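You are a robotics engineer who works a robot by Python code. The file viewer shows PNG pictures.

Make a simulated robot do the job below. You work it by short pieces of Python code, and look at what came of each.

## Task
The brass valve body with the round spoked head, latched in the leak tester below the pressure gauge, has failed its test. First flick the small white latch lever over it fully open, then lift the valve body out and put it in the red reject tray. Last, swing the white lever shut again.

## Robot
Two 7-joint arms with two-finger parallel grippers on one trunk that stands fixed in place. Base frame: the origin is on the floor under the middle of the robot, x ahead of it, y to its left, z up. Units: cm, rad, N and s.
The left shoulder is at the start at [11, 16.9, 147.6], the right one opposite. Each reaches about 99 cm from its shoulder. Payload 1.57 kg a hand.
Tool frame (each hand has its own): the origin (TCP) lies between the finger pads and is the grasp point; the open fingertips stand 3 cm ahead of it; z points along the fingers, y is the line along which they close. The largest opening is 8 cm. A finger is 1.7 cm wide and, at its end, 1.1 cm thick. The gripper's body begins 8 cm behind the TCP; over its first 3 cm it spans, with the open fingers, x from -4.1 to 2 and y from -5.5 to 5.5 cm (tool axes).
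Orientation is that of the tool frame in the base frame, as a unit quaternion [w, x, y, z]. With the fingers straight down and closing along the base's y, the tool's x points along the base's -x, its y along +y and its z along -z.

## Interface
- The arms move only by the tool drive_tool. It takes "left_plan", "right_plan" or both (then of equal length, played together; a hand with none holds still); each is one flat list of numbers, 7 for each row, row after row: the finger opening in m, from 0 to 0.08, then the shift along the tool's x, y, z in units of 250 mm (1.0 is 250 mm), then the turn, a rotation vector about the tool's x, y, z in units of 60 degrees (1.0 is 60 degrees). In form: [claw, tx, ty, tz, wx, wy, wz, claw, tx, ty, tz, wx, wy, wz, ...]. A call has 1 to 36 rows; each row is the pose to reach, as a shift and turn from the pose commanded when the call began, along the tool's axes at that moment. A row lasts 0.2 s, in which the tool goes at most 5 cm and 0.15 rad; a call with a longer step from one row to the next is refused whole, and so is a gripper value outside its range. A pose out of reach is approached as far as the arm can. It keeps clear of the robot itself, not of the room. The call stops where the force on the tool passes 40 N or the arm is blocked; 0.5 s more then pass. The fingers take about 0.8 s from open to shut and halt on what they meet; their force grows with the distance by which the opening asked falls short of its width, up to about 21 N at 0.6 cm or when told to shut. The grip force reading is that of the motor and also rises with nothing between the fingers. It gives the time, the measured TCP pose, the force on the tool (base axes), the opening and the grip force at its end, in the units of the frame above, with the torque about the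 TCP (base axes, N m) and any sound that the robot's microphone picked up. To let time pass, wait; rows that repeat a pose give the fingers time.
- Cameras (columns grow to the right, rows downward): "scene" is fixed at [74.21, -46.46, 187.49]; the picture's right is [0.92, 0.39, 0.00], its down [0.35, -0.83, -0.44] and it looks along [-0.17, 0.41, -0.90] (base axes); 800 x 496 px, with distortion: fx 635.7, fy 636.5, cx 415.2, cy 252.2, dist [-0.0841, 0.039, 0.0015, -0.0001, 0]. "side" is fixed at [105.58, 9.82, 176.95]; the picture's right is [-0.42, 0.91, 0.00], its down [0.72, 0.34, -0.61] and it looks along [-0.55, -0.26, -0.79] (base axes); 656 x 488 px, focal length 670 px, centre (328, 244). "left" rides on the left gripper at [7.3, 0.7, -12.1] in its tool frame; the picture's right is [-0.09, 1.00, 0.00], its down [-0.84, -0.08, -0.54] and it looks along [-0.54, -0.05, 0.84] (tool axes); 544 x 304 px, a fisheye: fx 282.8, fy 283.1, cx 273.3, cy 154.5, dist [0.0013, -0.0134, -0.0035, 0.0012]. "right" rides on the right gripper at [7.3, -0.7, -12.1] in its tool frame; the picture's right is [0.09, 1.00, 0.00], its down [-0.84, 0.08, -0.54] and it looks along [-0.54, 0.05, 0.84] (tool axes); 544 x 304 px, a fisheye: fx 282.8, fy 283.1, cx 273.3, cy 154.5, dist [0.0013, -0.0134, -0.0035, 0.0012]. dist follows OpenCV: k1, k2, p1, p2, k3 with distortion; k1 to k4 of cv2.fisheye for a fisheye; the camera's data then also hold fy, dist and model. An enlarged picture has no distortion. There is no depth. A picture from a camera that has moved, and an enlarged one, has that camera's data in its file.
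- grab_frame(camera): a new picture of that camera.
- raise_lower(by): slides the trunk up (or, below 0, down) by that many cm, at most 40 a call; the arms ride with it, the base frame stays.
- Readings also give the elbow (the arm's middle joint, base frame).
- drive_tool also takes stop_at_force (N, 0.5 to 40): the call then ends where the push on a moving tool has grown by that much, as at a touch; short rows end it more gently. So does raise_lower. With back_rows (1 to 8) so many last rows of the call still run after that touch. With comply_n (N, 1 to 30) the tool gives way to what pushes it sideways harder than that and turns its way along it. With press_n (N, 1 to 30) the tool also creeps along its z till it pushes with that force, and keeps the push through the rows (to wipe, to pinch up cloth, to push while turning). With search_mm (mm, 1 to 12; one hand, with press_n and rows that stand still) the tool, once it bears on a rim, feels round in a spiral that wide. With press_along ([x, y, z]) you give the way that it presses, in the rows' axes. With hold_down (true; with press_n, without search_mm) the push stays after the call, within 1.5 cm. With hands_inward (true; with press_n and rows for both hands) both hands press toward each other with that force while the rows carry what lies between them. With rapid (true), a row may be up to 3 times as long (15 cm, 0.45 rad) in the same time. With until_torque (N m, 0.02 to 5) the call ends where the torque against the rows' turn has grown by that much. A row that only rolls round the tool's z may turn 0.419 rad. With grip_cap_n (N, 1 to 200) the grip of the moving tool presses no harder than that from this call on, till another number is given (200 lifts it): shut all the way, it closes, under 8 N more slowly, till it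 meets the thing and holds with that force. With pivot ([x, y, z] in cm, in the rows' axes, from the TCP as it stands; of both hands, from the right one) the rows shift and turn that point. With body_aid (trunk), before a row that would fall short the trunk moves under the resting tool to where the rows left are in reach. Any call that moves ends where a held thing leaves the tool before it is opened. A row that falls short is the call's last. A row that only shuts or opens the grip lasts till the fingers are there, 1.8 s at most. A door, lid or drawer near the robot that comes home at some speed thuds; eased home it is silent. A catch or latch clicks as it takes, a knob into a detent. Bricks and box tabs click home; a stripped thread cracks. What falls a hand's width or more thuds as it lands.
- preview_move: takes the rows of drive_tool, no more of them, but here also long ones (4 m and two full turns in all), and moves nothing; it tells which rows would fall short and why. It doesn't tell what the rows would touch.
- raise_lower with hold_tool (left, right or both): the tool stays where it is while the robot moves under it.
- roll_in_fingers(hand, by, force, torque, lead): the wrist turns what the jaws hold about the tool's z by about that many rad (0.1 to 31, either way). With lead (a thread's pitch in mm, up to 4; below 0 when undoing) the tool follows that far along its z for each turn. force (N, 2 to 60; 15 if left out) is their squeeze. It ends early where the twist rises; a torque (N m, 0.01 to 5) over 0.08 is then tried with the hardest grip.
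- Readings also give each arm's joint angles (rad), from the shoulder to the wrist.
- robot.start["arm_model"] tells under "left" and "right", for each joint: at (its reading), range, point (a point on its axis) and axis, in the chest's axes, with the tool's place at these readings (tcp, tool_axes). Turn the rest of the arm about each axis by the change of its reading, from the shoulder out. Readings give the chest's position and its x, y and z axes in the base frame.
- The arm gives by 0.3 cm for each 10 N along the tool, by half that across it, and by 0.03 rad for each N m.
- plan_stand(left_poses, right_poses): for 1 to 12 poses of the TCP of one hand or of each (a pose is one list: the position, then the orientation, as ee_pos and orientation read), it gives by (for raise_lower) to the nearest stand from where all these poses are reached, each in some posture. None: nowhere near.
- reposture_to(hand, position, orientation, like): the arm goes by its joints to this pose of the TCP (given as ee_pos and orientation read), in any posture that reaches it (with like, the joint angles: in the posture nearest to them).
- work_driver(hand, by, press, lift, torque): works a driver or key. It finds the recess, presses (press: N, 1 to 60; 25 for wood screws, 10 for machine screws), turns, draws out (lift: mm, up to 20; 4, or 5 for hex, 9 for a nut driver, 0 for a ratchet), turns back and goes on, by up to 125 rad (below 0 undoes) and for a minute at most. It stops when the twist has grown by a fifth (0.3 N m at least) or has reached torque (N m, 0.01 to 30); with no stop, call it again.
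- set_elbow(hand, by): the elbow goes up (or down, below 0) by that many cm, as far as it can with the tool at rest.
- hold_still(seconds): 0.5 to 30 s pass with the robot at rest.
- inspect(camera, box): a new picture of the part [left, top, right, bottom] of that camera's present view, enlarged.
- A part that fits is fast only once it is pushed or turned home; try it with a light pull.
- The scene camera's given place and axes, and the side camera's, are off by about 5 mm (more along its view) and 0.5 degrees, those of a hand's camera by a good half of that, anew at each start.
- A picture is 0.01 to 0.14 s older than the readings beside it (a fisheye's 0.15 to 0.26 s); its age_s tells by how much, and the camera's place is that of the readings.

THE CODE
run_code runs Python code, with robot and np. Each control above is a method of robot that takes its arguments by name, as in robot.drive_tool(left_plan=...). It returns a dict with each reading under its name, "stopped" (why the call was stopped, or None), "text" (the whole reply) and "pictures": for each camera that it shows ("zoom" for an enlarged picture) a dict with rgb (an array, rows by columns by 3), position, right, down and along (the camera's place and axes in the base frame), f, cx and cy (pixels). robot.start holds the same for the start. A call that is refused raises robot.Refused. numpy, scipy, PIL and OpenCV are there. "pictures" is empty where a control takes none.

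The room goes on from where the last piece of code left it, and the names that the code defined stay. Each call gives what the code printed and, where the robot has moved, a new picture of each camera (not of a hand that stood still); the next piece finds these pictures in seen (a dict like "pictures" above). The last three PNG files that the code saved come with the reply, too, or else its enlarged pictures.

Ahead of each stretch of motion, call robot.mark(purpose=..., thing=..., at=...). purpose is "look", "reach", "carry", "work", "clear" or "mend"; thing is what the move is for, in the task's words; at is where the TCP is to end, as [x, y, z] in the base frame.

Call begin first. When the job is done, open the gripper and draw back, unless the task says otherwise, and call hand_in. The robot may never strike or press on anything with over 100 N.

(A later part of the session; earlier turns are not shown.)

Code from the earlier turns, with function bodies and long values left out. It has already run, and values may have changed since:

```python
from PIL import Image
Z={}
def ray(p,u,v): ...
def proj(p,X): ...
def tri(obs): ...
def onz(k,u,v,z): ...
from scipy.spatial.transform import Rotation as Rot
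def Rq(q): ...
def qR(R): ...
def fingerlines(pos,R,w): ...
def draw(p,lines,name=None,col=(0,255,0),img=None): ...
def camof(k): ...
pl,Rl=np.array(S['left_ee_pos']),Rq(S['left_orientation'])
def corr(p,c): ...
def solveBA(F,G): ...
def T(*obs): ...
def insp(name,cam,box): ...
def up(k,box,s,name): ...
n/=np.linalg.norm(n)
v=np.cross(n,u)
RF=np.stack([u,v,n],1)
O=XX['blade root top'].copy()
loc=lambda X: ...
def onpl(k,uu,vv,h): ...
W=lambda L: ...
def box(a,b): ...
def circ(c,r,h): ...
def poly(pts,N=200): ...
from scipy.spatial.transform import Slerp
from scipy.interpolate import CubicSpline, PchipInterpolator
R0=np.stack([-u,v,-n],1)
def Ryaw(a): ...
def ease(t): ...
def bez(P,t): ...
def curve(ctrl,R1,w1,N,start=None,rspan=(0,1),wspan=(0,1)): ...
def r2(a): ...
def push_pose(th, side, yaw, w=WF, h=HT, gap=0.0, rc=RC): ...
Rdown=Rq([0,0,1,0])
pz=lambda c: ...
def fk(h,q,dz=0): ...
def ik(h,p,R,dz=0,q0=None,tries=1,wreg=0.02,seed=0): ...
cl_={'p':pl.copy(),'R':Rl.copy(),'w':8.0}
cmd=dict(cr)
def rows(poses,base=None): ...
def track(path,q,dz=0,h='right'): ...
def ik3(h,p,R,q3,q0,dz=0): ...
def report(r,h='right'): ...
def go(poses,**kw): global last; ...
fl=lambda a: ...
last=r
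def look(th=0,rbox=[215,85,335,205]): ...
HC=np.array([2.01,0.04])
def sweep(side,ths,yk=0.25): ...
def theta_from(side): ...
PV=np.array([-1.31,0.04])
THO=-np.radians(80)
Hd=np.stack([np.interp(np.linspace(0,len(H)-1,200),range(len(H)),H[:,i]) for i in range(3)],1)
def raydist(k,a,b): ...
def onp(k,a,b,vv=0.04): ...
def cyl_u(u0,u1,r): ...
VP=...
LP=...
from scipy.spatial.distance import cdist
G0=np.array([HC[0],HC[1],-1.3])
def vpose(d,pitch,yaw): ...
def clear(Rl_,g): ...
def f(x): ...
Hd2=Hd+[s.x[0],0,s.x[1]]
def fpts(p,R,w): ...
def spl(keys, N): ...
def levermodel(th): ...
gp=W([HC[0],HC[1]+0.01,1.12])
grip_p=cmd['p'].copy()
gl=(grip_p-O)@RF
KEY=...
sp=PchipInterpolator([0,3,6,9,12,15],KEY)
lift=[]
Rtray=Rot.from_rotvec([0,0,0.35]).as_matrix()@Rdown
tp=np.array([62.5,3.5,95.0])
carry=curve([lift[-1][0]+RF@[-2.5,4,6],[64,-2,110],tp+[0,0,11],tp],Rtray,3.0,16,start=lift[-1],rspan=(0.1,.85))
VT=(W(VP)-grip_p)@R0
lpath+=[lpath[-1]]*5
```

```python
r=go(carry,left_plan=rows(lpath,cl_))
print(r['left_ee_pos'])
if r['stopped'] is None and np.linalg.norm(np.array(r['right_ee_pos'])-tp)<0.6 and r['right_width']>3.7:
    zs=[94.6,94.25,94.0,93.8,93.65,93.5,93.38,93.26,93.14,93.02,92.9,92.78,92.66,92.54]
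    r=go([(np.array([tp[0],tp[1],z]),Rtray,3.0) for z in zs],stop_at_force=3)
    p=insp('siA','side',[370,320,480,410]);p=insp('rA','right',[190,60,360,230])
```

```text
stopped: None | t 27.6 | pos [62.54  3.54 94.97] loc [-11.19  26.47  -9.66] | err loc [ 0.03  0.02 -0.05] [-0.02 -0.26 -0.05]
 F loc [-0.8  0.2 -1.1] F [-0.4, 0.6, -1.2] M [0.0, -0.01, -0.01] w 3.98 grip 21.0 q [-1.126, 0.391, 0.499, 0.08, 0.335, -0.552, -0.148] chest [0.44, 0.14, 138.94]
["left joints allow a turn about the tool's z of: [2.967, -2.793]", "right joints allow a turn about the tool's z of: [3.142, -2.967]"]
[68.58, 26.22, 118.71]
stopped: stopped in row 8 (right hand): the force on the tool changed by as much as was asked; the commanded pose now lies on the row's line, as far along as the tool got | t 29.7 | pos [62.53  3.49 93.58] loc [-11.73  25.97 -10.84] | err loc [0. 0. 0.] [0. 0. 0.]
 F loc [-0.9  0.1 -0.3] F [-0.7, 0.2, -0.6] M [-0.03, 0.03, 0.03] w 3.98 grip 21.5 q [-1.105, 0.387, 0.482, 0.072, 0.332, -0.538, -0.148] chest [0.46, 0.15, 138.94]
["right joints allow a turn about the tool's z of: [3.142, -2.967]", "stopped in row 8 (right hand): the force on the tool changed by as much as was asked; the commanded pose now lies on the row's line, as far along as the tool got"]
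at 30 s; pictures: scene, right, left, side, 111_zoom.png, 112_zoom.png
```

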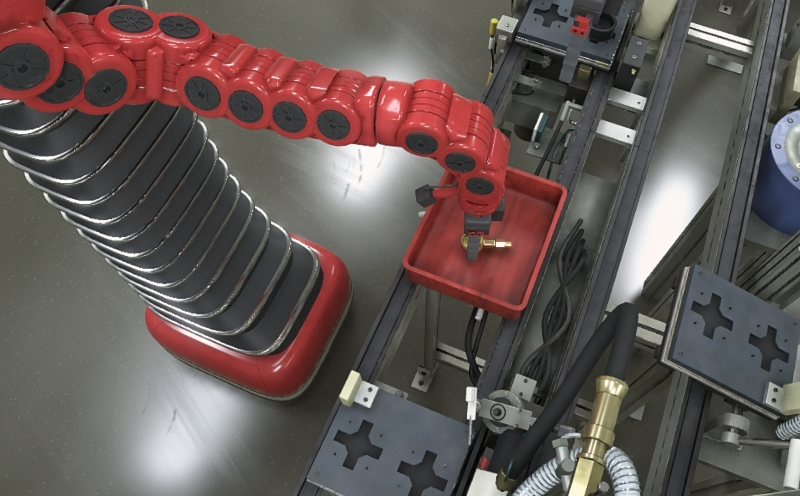

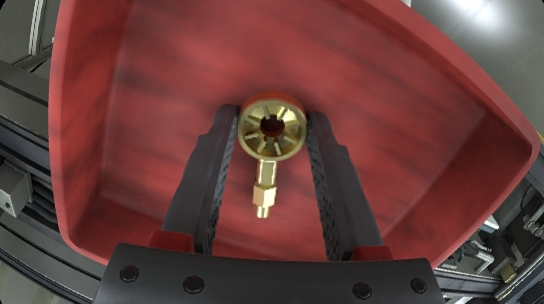

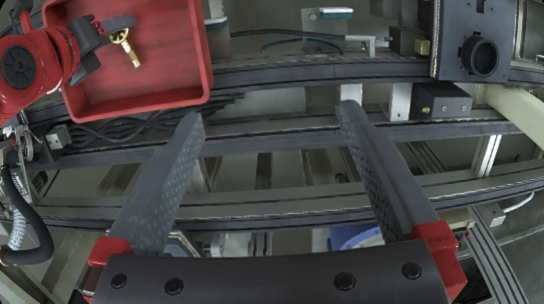

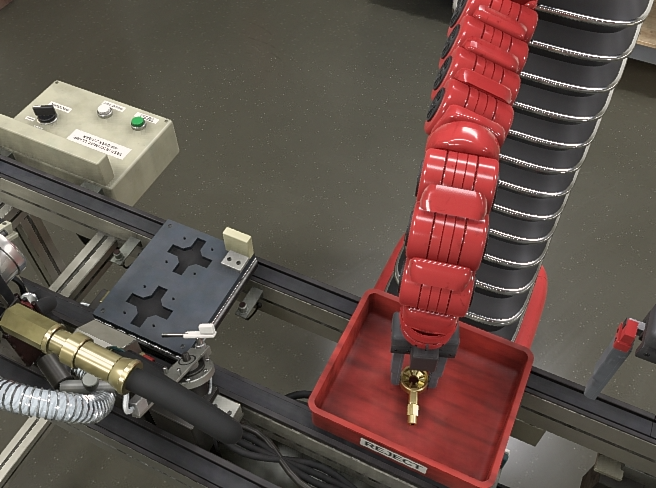

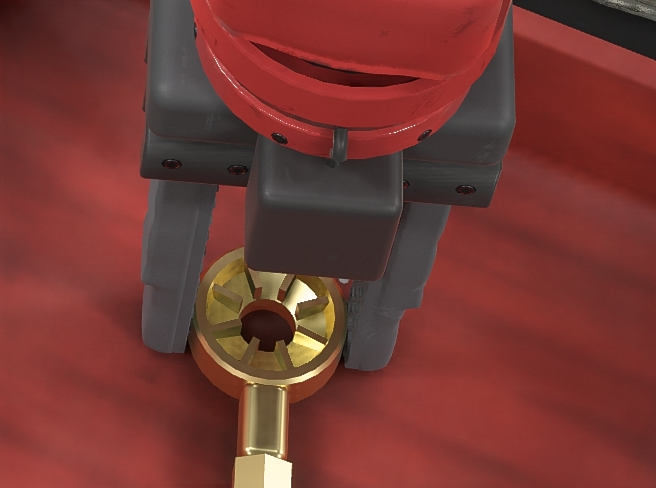

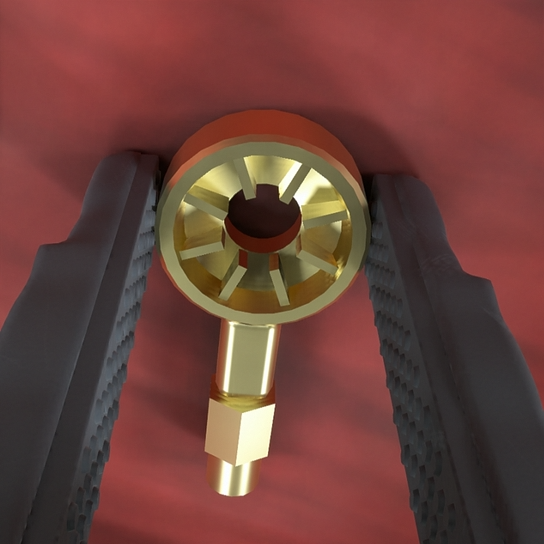

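```python
WC=2.2;YC=0.1;HC_=3.38
def close_pose(th,gap=0.0,h=HC_,rc=1.9):
    c=PV+r2(th)@np.array([-rc,0.38+gap]);t=c+r2(YC)@np.array([0.83,-(WC/2+0.03)])
    return (W([t[0],t[1],h]),Ryaw(YC),WC)
p0=cmd['p'].copy()
rel=[(p0,cmd['R'],5.6)]*3+[(p0+[0,0,z],cmd['R'],5.6) for z in (.4,1.6,3.6)]
hv=close_pose(THO,.55,6.0)
def curve2(ctrl,R1,w1,N,start,rspan,wspan,s):
    sl=Slerp([0,1],Rot.from_matrix([start[1],R1]));out=[]
    for i in range(1,N+1):
        t=i/N;f=lambda sp:ease(np.clip((t-sp[0])/(sp[1]-sp[0]),0,1))
        out.append((bez([start[0]]+list(ctrl),s(t)),sl(f(rspan)).as_matrix(),start[2]+(w1-start[2])*f(wspan)))
    return out
back=curve2([p0+[0,0,16],[66,-10,109],hv[0]+5*n,hv[0]],hv[1],WC,16,(p0,cmd['R'],5.6),(.2,.9),(.35,.8),ease)
for p,R,w in back:
    X=fpts(p,R,w);print(p.round(1),W(X)[:,2].min().round(1),W(X)[:,1].min().round(1),cdist(X,LP).min().round(1),(cdist(X,Hd).min()-1.4).round(1))
down=[close_pose(THO,.55,h) for h in (5.4,4.6,3.9,3.5,HC_)]
ths=list(np.linspace(THO,-0.25,12))+list(np.linspace(-0.25,0.25,11)[1:])
shut=[close_pose(THO,.28)]+[close_pose(t) for t in ths]
print([cdist(fpts(*x),LP).min().round(2) for x in down])
print(robot.preview_move(right_plan=rows(back+down[-1:]+shut[::2]))['text'])
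```

```text
[62.5  3.5 94.3] 91.3 -0.9 22.6 25.9
[62.6  3.3 96.2] 93.1 -1.1 22.4 24.9
[62.7  2.8 98.7] 95.7 -1.6 21.8 23.6
[ 63.    1.7 101.4] 98.4 -2.8 20.8 21.9
[ 63.5  -0.3 103.9] 100.8 -4.8 19.2 20.0
[ 64.2  -3.3 105.8] 102.6 -7.8 16.8 18.0
[ 65.1  -7.  107.2] 103.8 -11.4 13.7 16.1
[ 66.2 -11.1 107.9] 104.4 -15.4 10.3 14.0
[ 67.3 -15.3 108.1] 104.6 -19.4 7.1 12.0
[ 68.4 -19.1 107.9] 104.3 -22.9 4.7 10.1
[ 69.4 -22.2 107.4] 103.8 -25.7 3.9 8.6
[ 70.2 -24.3 106.7] 103.2 -27.6 3.7 7.5
[ 70.8 -25.4 106. ] 102.4 -28.7 3.1 6.6
[ 71.2 -25.7 105.3] 101.7 -29.0 2.5 6.1
[ 71.4 -25.7 104.8] 101.2 -29.0 2.0 5.9
[ 71.5 -25.6 104.6] 101.0 -28.9 1.8 5.8
[np.float64(1.25), np.float64(0.63), np.float64(0.54), np.float64(0.51), np.float64(0.39)]
every row is in reach
at 30 s; pictures: scene, side
```

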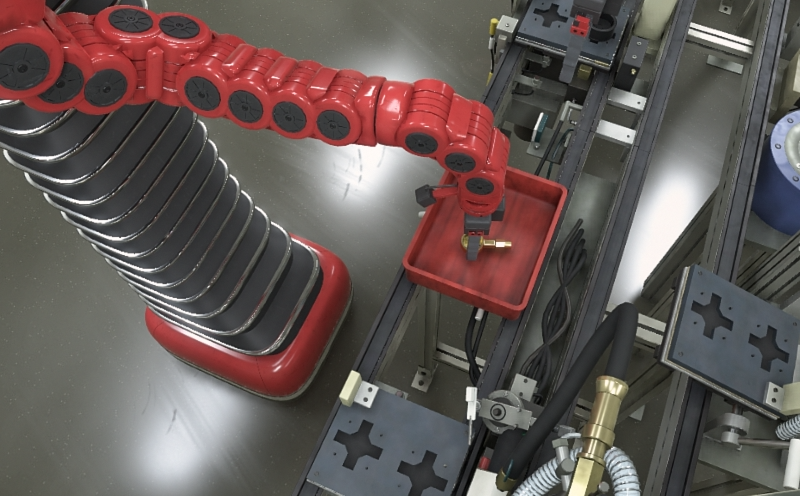

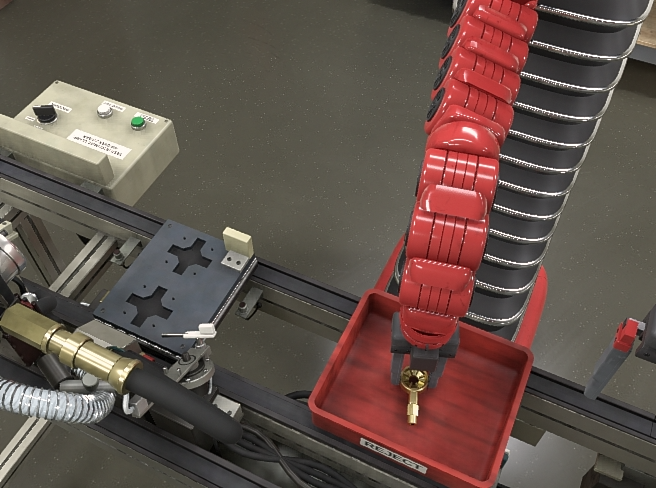

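```python
robot.mark(purpose="clear",thing="brass valve body in the red reject tray",at=fl(p0))
r=go([(p0,cmd['R'],5.6)]*2)
if r['right_width']>5.2:
    robot.mark(purpose="reach",thing="white latch lever",at=fl(down[-1][0]))
    r=go(back)
    look(THO,[205,70,345,210])
```

```text
stopped: None | t 30.7 | pos [62.59  3.44 93.44] loc [-11.73  25.87 -10.96] | err loc [ 0.   -0.1  -0.12] [0. 0. 0.]
 F loc [-0.3 -0.4 -0.4] F [-0.1, -0.2, -0.6] M [0.0, 0.0, 0.01] w 5.58 grip 0.1 q [-1.101, 0.387, 0.478, 0.073, 0.33, -0.538, -0.148] chest [0.43, 0.15, 138.95]
["right joints allow a turn about the tool's z of: [3.142, -2.967]"]
stopped: None | t 34.7 | pos [ 71.41 -25.79 104.52] loc [0.08 0.85 6.05] | err loc [-0.13 -0.18  0.05] [-0.09  0.05  0.1 ]
 F loc [-0.8 -0.3  0.5] F [-0.9, -0.5, 0.0] M [-0.01, 0.01, 0.01] w 2.25 grip 0.2 q [-0.25, 0.34, 0.478, 0.202, 0.99, -0.59, -0.456] chest [0.37, -0.02, 138.94]
["right joints allow a turn about the tool's z of: [3.84, -2.618]"]
at 35 s; pictures: scene, right, side, rA.png, siA.png, scA.png
```

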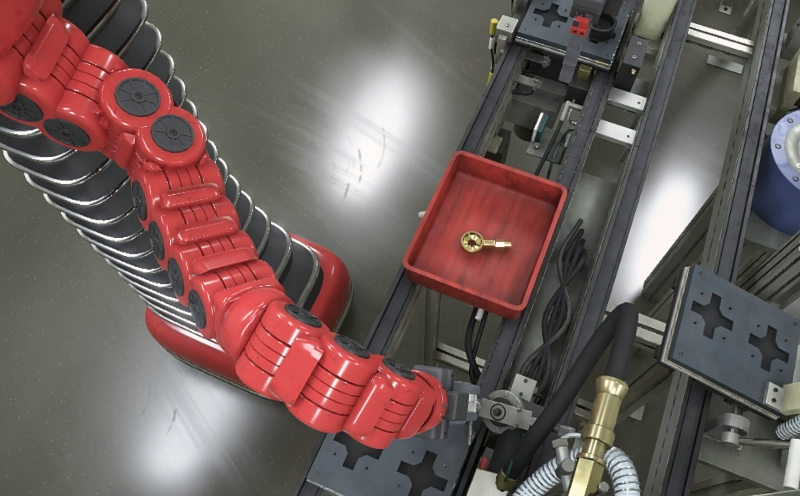

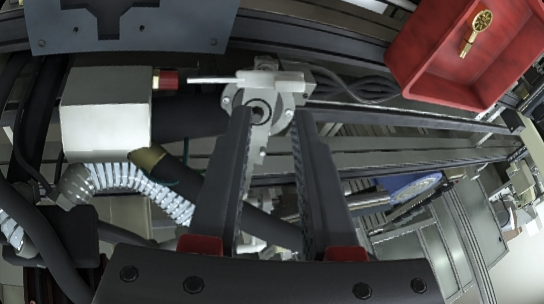

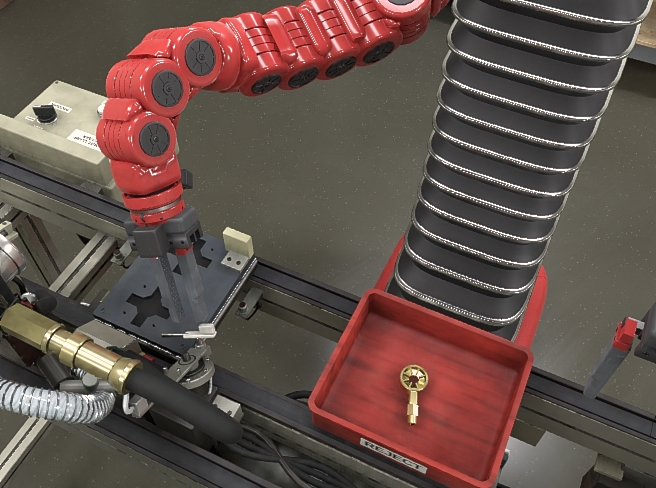

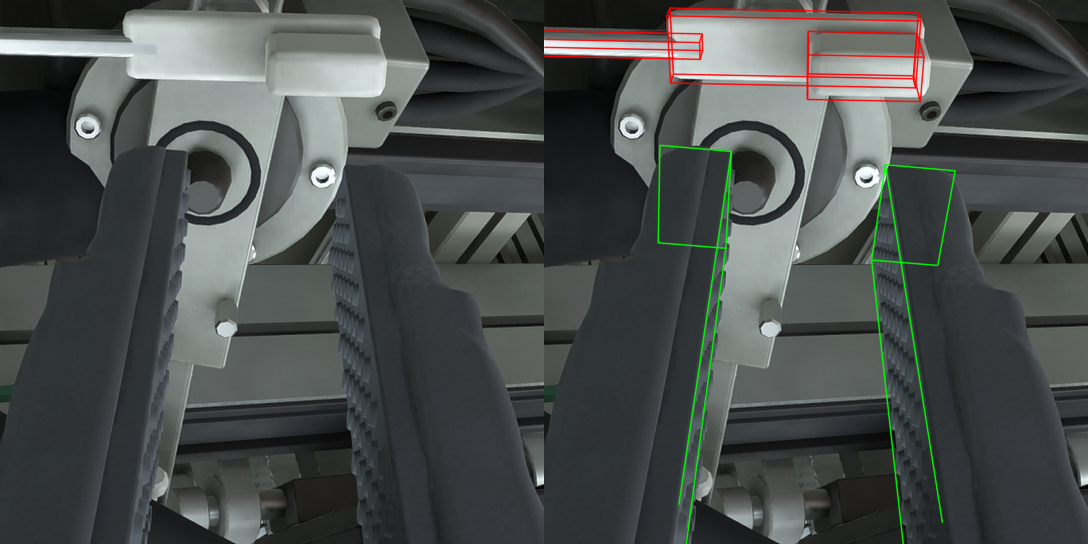

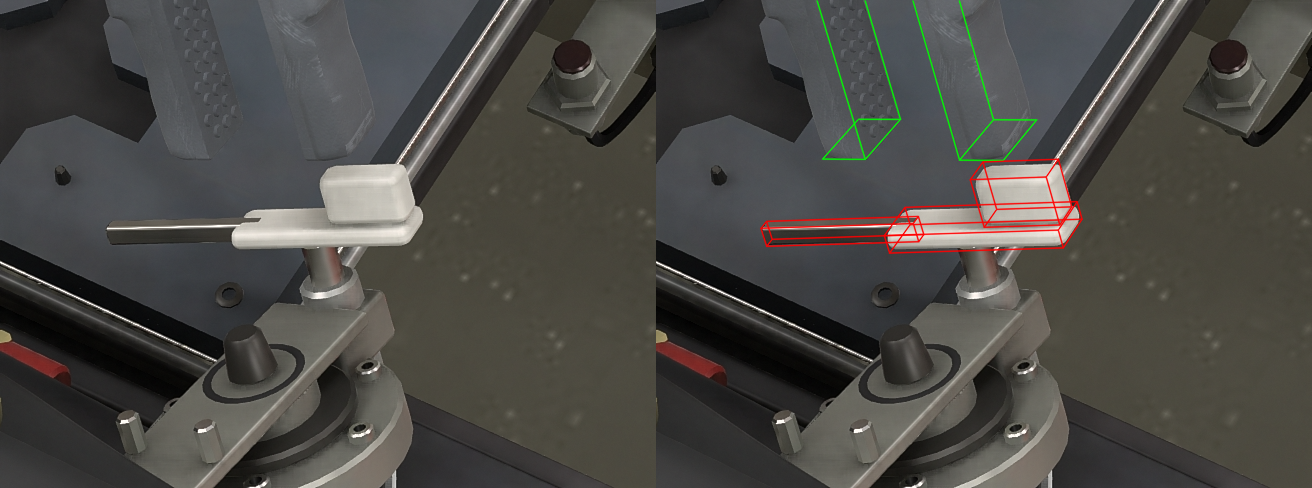

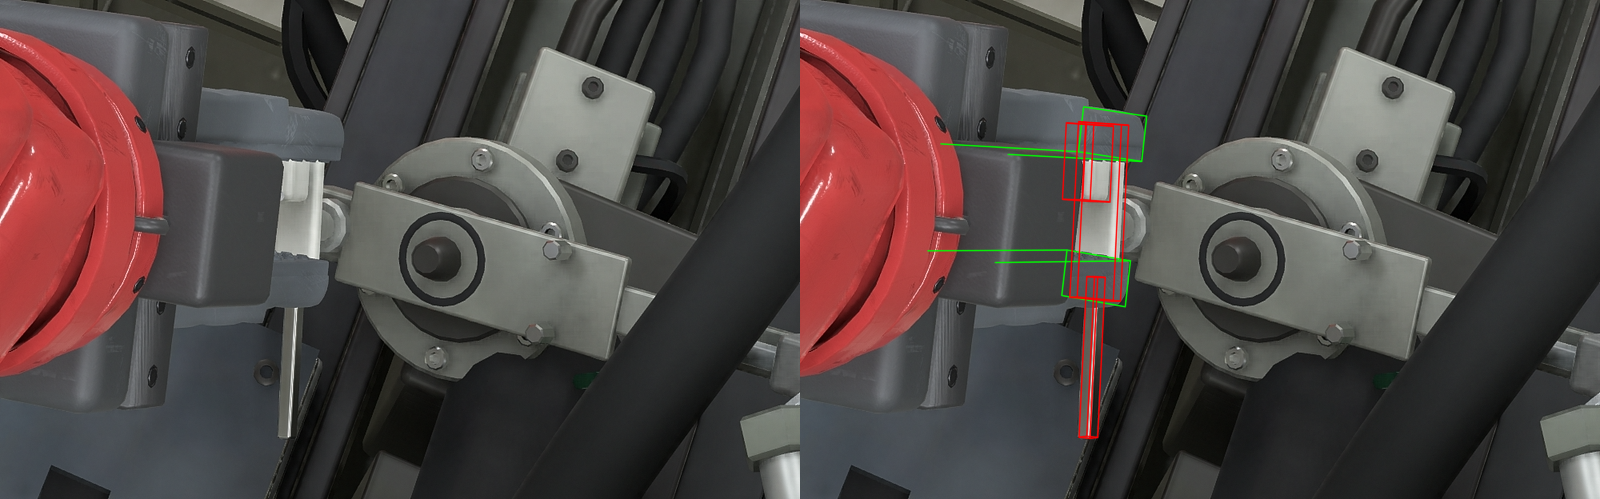

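```python
cmd['p']=cmd['p']+RF@np.array([-0.07,-0.14,0.0])
r=go(down)
if r['stopped'] is None and np.linalg.norm(r['right_ft_force'])<2.5:
    robot.mark(purpose="work",thing="white latch lever (swing shut)",at=fl(close_pose(0)[0]))
    r=go(shut,stop_at_force=4)
look(0,[205,70,345,210])
```

```text
stopped: None | t 36.1 | pos [ 72.51 -24.46 102.31] loc [0.28 1.2  3.28] | err loc [ 0.06  0.17 -0.1 ] [-0.05  0.1   0.32]
 F loc [ 0.6 -0.8  0.3] F [0.6, -0.8, 0.2] M [0.0, 0.0, 0.01] w 2.25 grip 0.2 q [-0.248, 0.344, 0.442, 0.187, 0.93, -0.565, -0.48] chest [0.37, -0.01, 138.94]
["right joints allow a turn about the tool's z of: [4.014, -2.618]"]
stopped: stopped in row 23 (right hand): the force on the tool changed by as much as was asked; the commanded pose now lies on the row's line, as far along as the tool got | t 41.3 | pos [ 70.51 -26.23 100.61] loc [-2.25 -0.69  3.14] | err loc [0. 0. 0.] [0. 0. 0.]
 F loc [-0.4  2.1 -0. ] F [-0.7, 2.0, 0.5] M [0.05, 0.02, 0.04] w 2.34 grip 0.7 q [-0.216, 0.309, 0.463, 0.208, 1.028, -0.567, -0.473] chest [0.32, 0.01, 138.94]
["right joints allow a turn about the tool's z of: [4.014, -2.618]", "stopped in row 23 (right hand): the force on the tool changed by as much as was asked; the commanded pose now lies on the row's line, as far along as the tool got"]
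at 41 s; pictures: scene, right, side, rA.png, siA.png, scA.png
```

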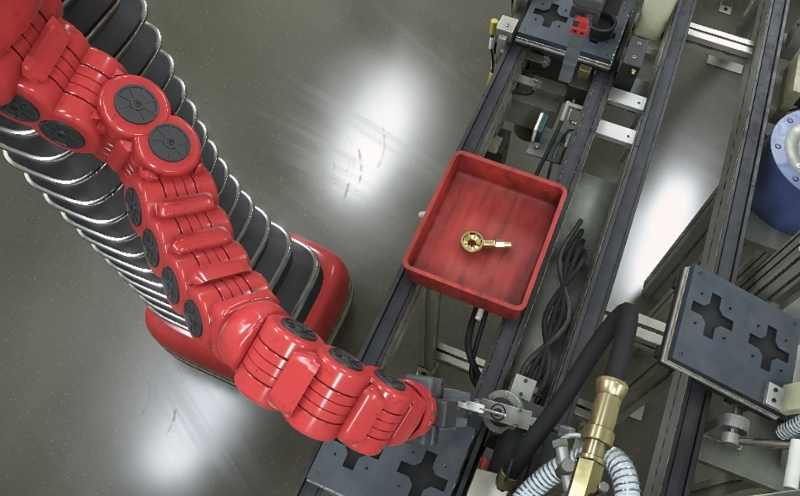

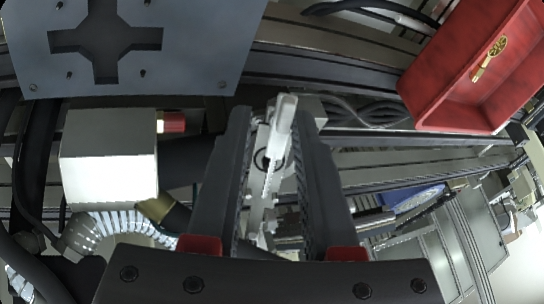

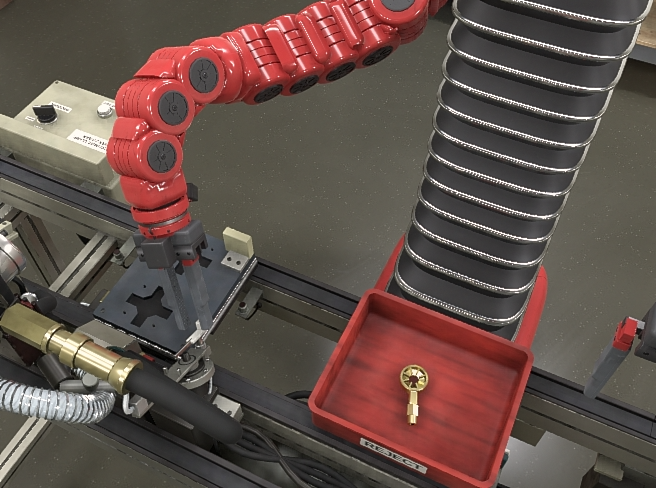

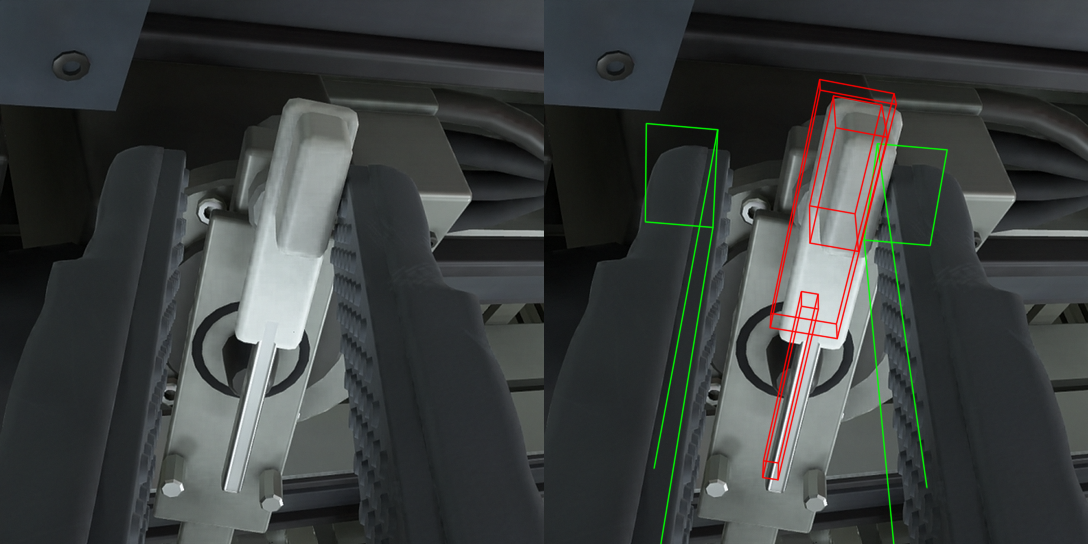

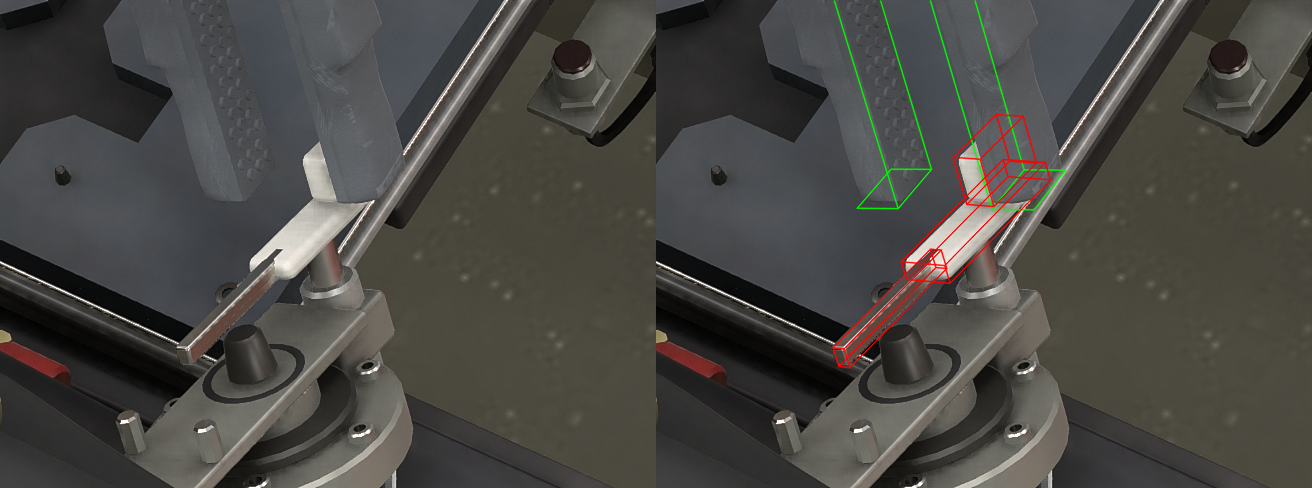

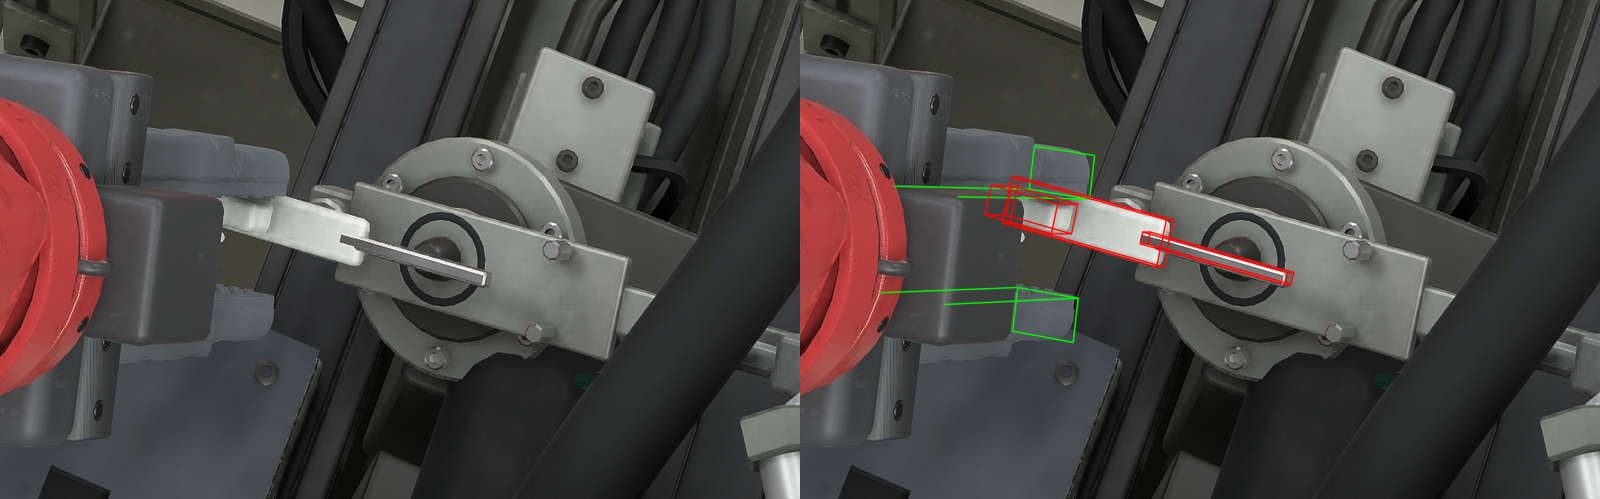

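```python
p0=cmd['p'].copy();Rend=Slerp([0,1],Rot.from_matrix([cmd['R'],Rdown]))(0.45).as_matrix();pe=np.array([66.5,-26.5,113.0])
away=curve([p0+5*n+0.8*v,pe],Rend,8.0,10,rspan=(.25,1),wspan=(0,.7))
t=robot.preview_move(right_plan=rows(away))['text'];print(t)
if t.startswith('every'):
    robot.mark(purpose="clear",thing="white latch lever",at=fl(pe))
    r=go(away)
    a=insp('scE','scene',[445,380,545,442]);Image.fromarray(np.hstack([Z['sc2']['rgb'],a['rgb']])).save('a.png')
    a=insp('siE','side',[140,308,245,386]);Image.fromarray(np.hstack([Z['si2']['rgb'],a['rgb']])).save('b.png')
    a=insp('siF','side',[290,280,560,488]);Image.fromarray(np.hstack([Z['siT']['rgb'],a['rgb']])).save('c.png')
```

```text
right hand would fall short: row 9, 10 (row 9: joint 3, 6 at its end (1 is at the shoulder); short by 1.4 cm and 0.035 rad; another posture of the arm reaches the last pose; with body_aid the robot looks for a place from which the rows are in reach)
at 41 s; pictures: scene, side
```

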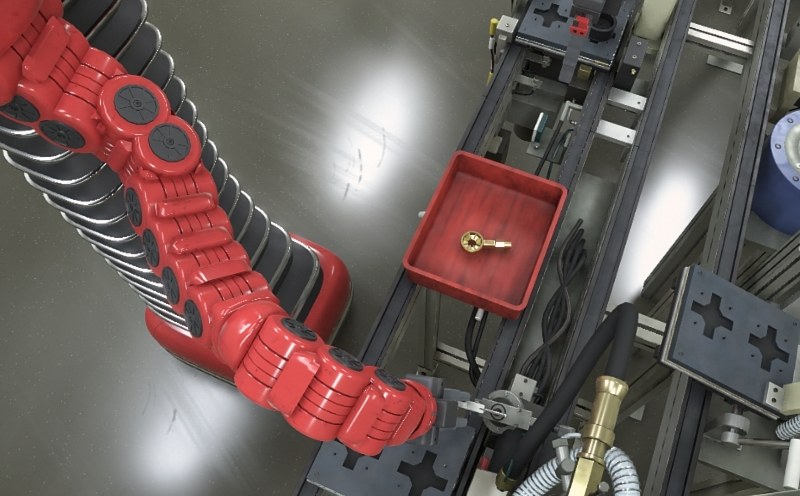

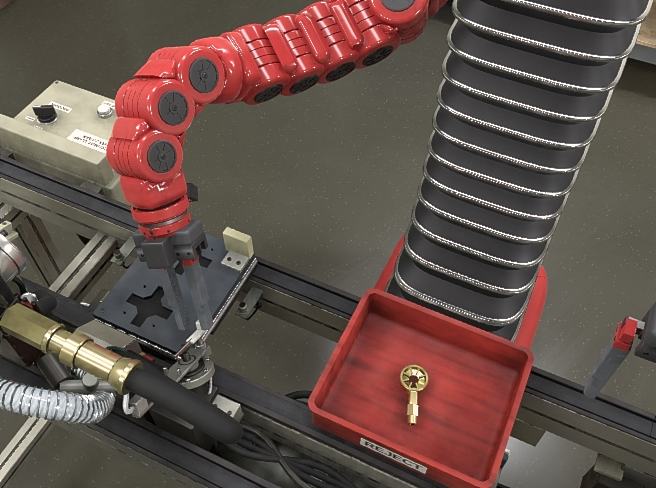

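```python
ok=None
for fr,pe in ((0.8,[66.5,-26.5,113.0]),(0.65,[67.5,-26.5,113.0]),(1.0,[66,-26.5,113.0]),(0.7,[68,-26,112.0])):
    pe=np.array(pe);Rend=Slerp([0,1],Rot.from_matrix([cmd['R'],Rdown]))(fr).as_matrix()
    away=curve([p0+5*n+0.8*v,pe],Rend,8.0,10,rspan=(.2,1),wspan=(0,.7))
    t=robot.preview_move(right_plan=rows(away))['text'];print(fr,pe,t)
    if t.startswith('every'): ok=True;break
if ok:
    robot.mark(purpose="clear",thing="white latch lever",at=fl(pe))
    r=go(away)
    a=insp('scE','scene',[445,380,545,442]);Image.fromarray(np.hstack([Z['sc2']['rgb'],a['rgb']])).save('a.png')
    a=insp('siE','side',[140,308,245,386]);Image.fromarray(np.hstack([Z['si2']['rgb'],a['rgb']])).save('b.png')
    a=insp('siF','side',[290,280,560,488]);Image.fromarray(np.hstack([Z['siT']['rgb'],a['rgb']])).save('c.png')
```

```text
0.8 [ 66.5 -26.5 113. ] every row is in reach
stopped: None | t 44.1 | pos [ 66.48 -26.44 113.17] loc [-1.18  3.82 15.49] | err loc [0.05 0.11 0.13] [-0.32 -0.15 -0.09]
 F loc [-0.6  0.3 -0.4] F [-0.5, 0.4, -0.5] M [-0.01, -0.01, -0.03] w 8.03 grip 0.1 q [-0.639, 0.497, 0.586, 0.143, 0.195, -0.688, -0.469] chest [0.37, 0.01, 138.97]
["right joints allow a turn about the tool's z of: [3.491, -2.443]"]
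at 44 s; pictures: scene, right, side, a.png, b.png, c.png
```

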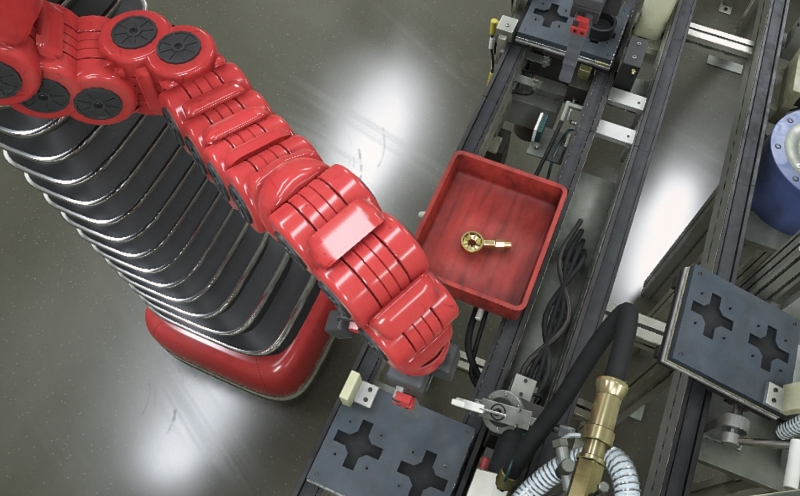

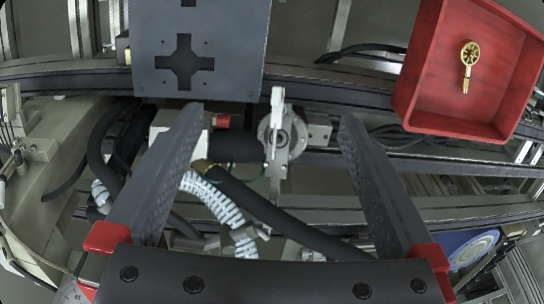

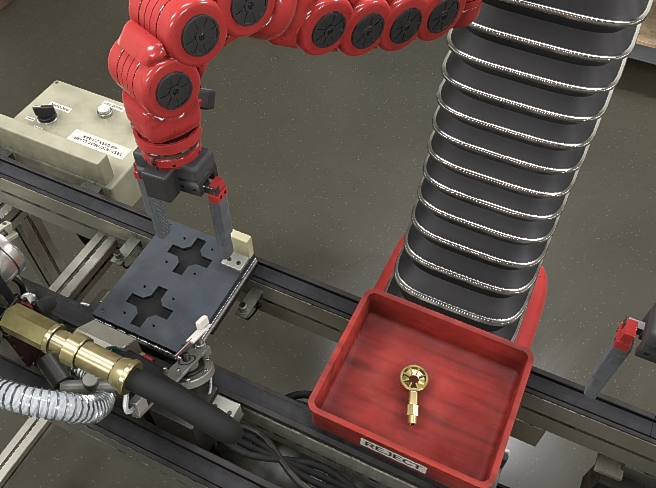

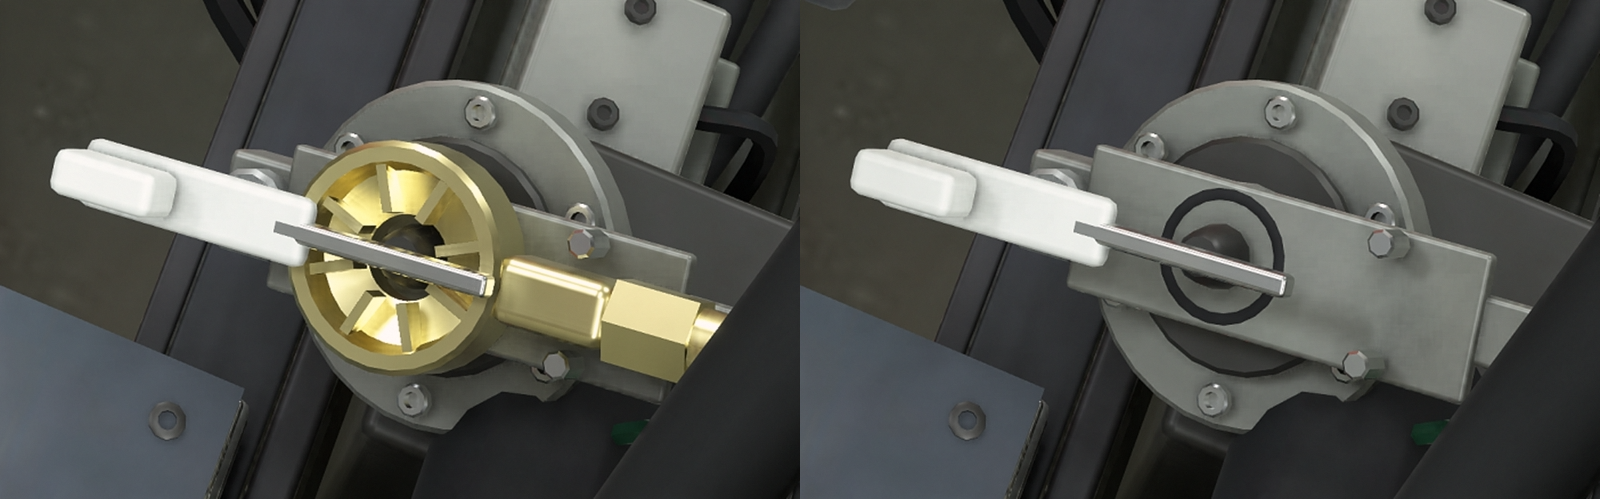

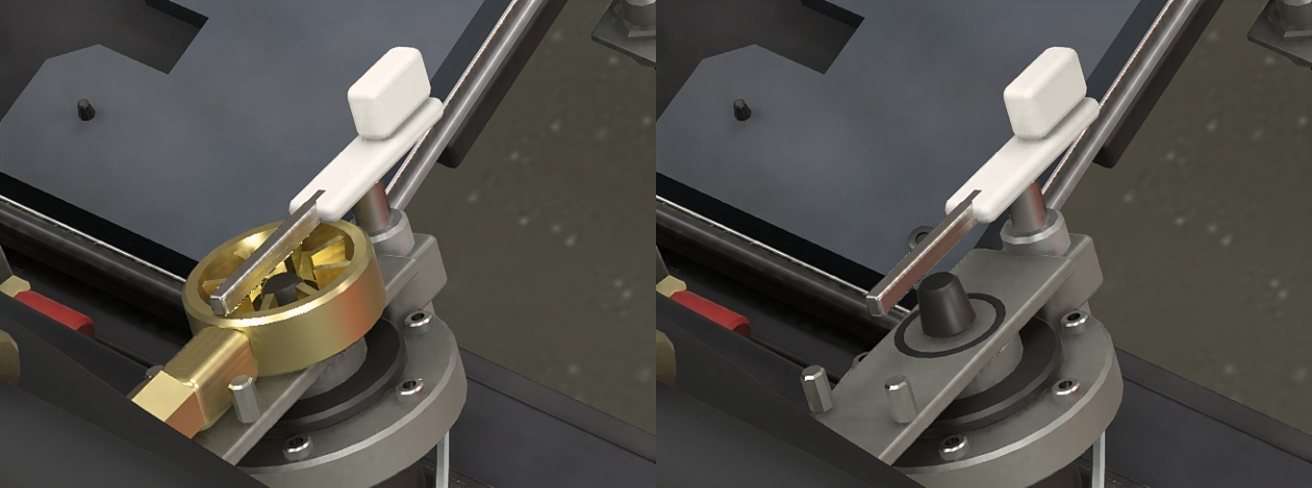

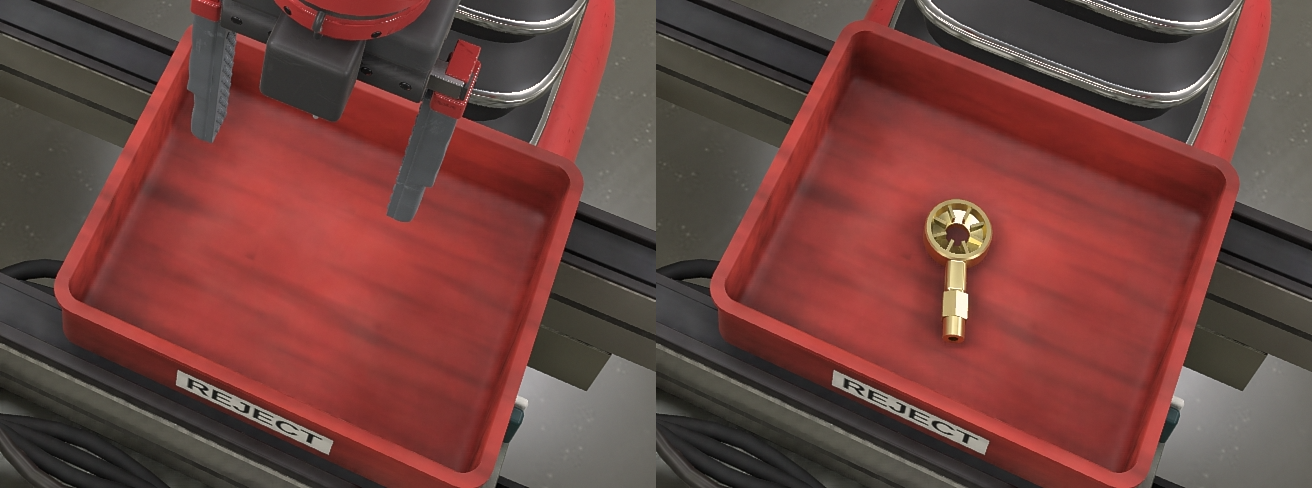

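Request:
hand_in()

```text
Handed in.
```

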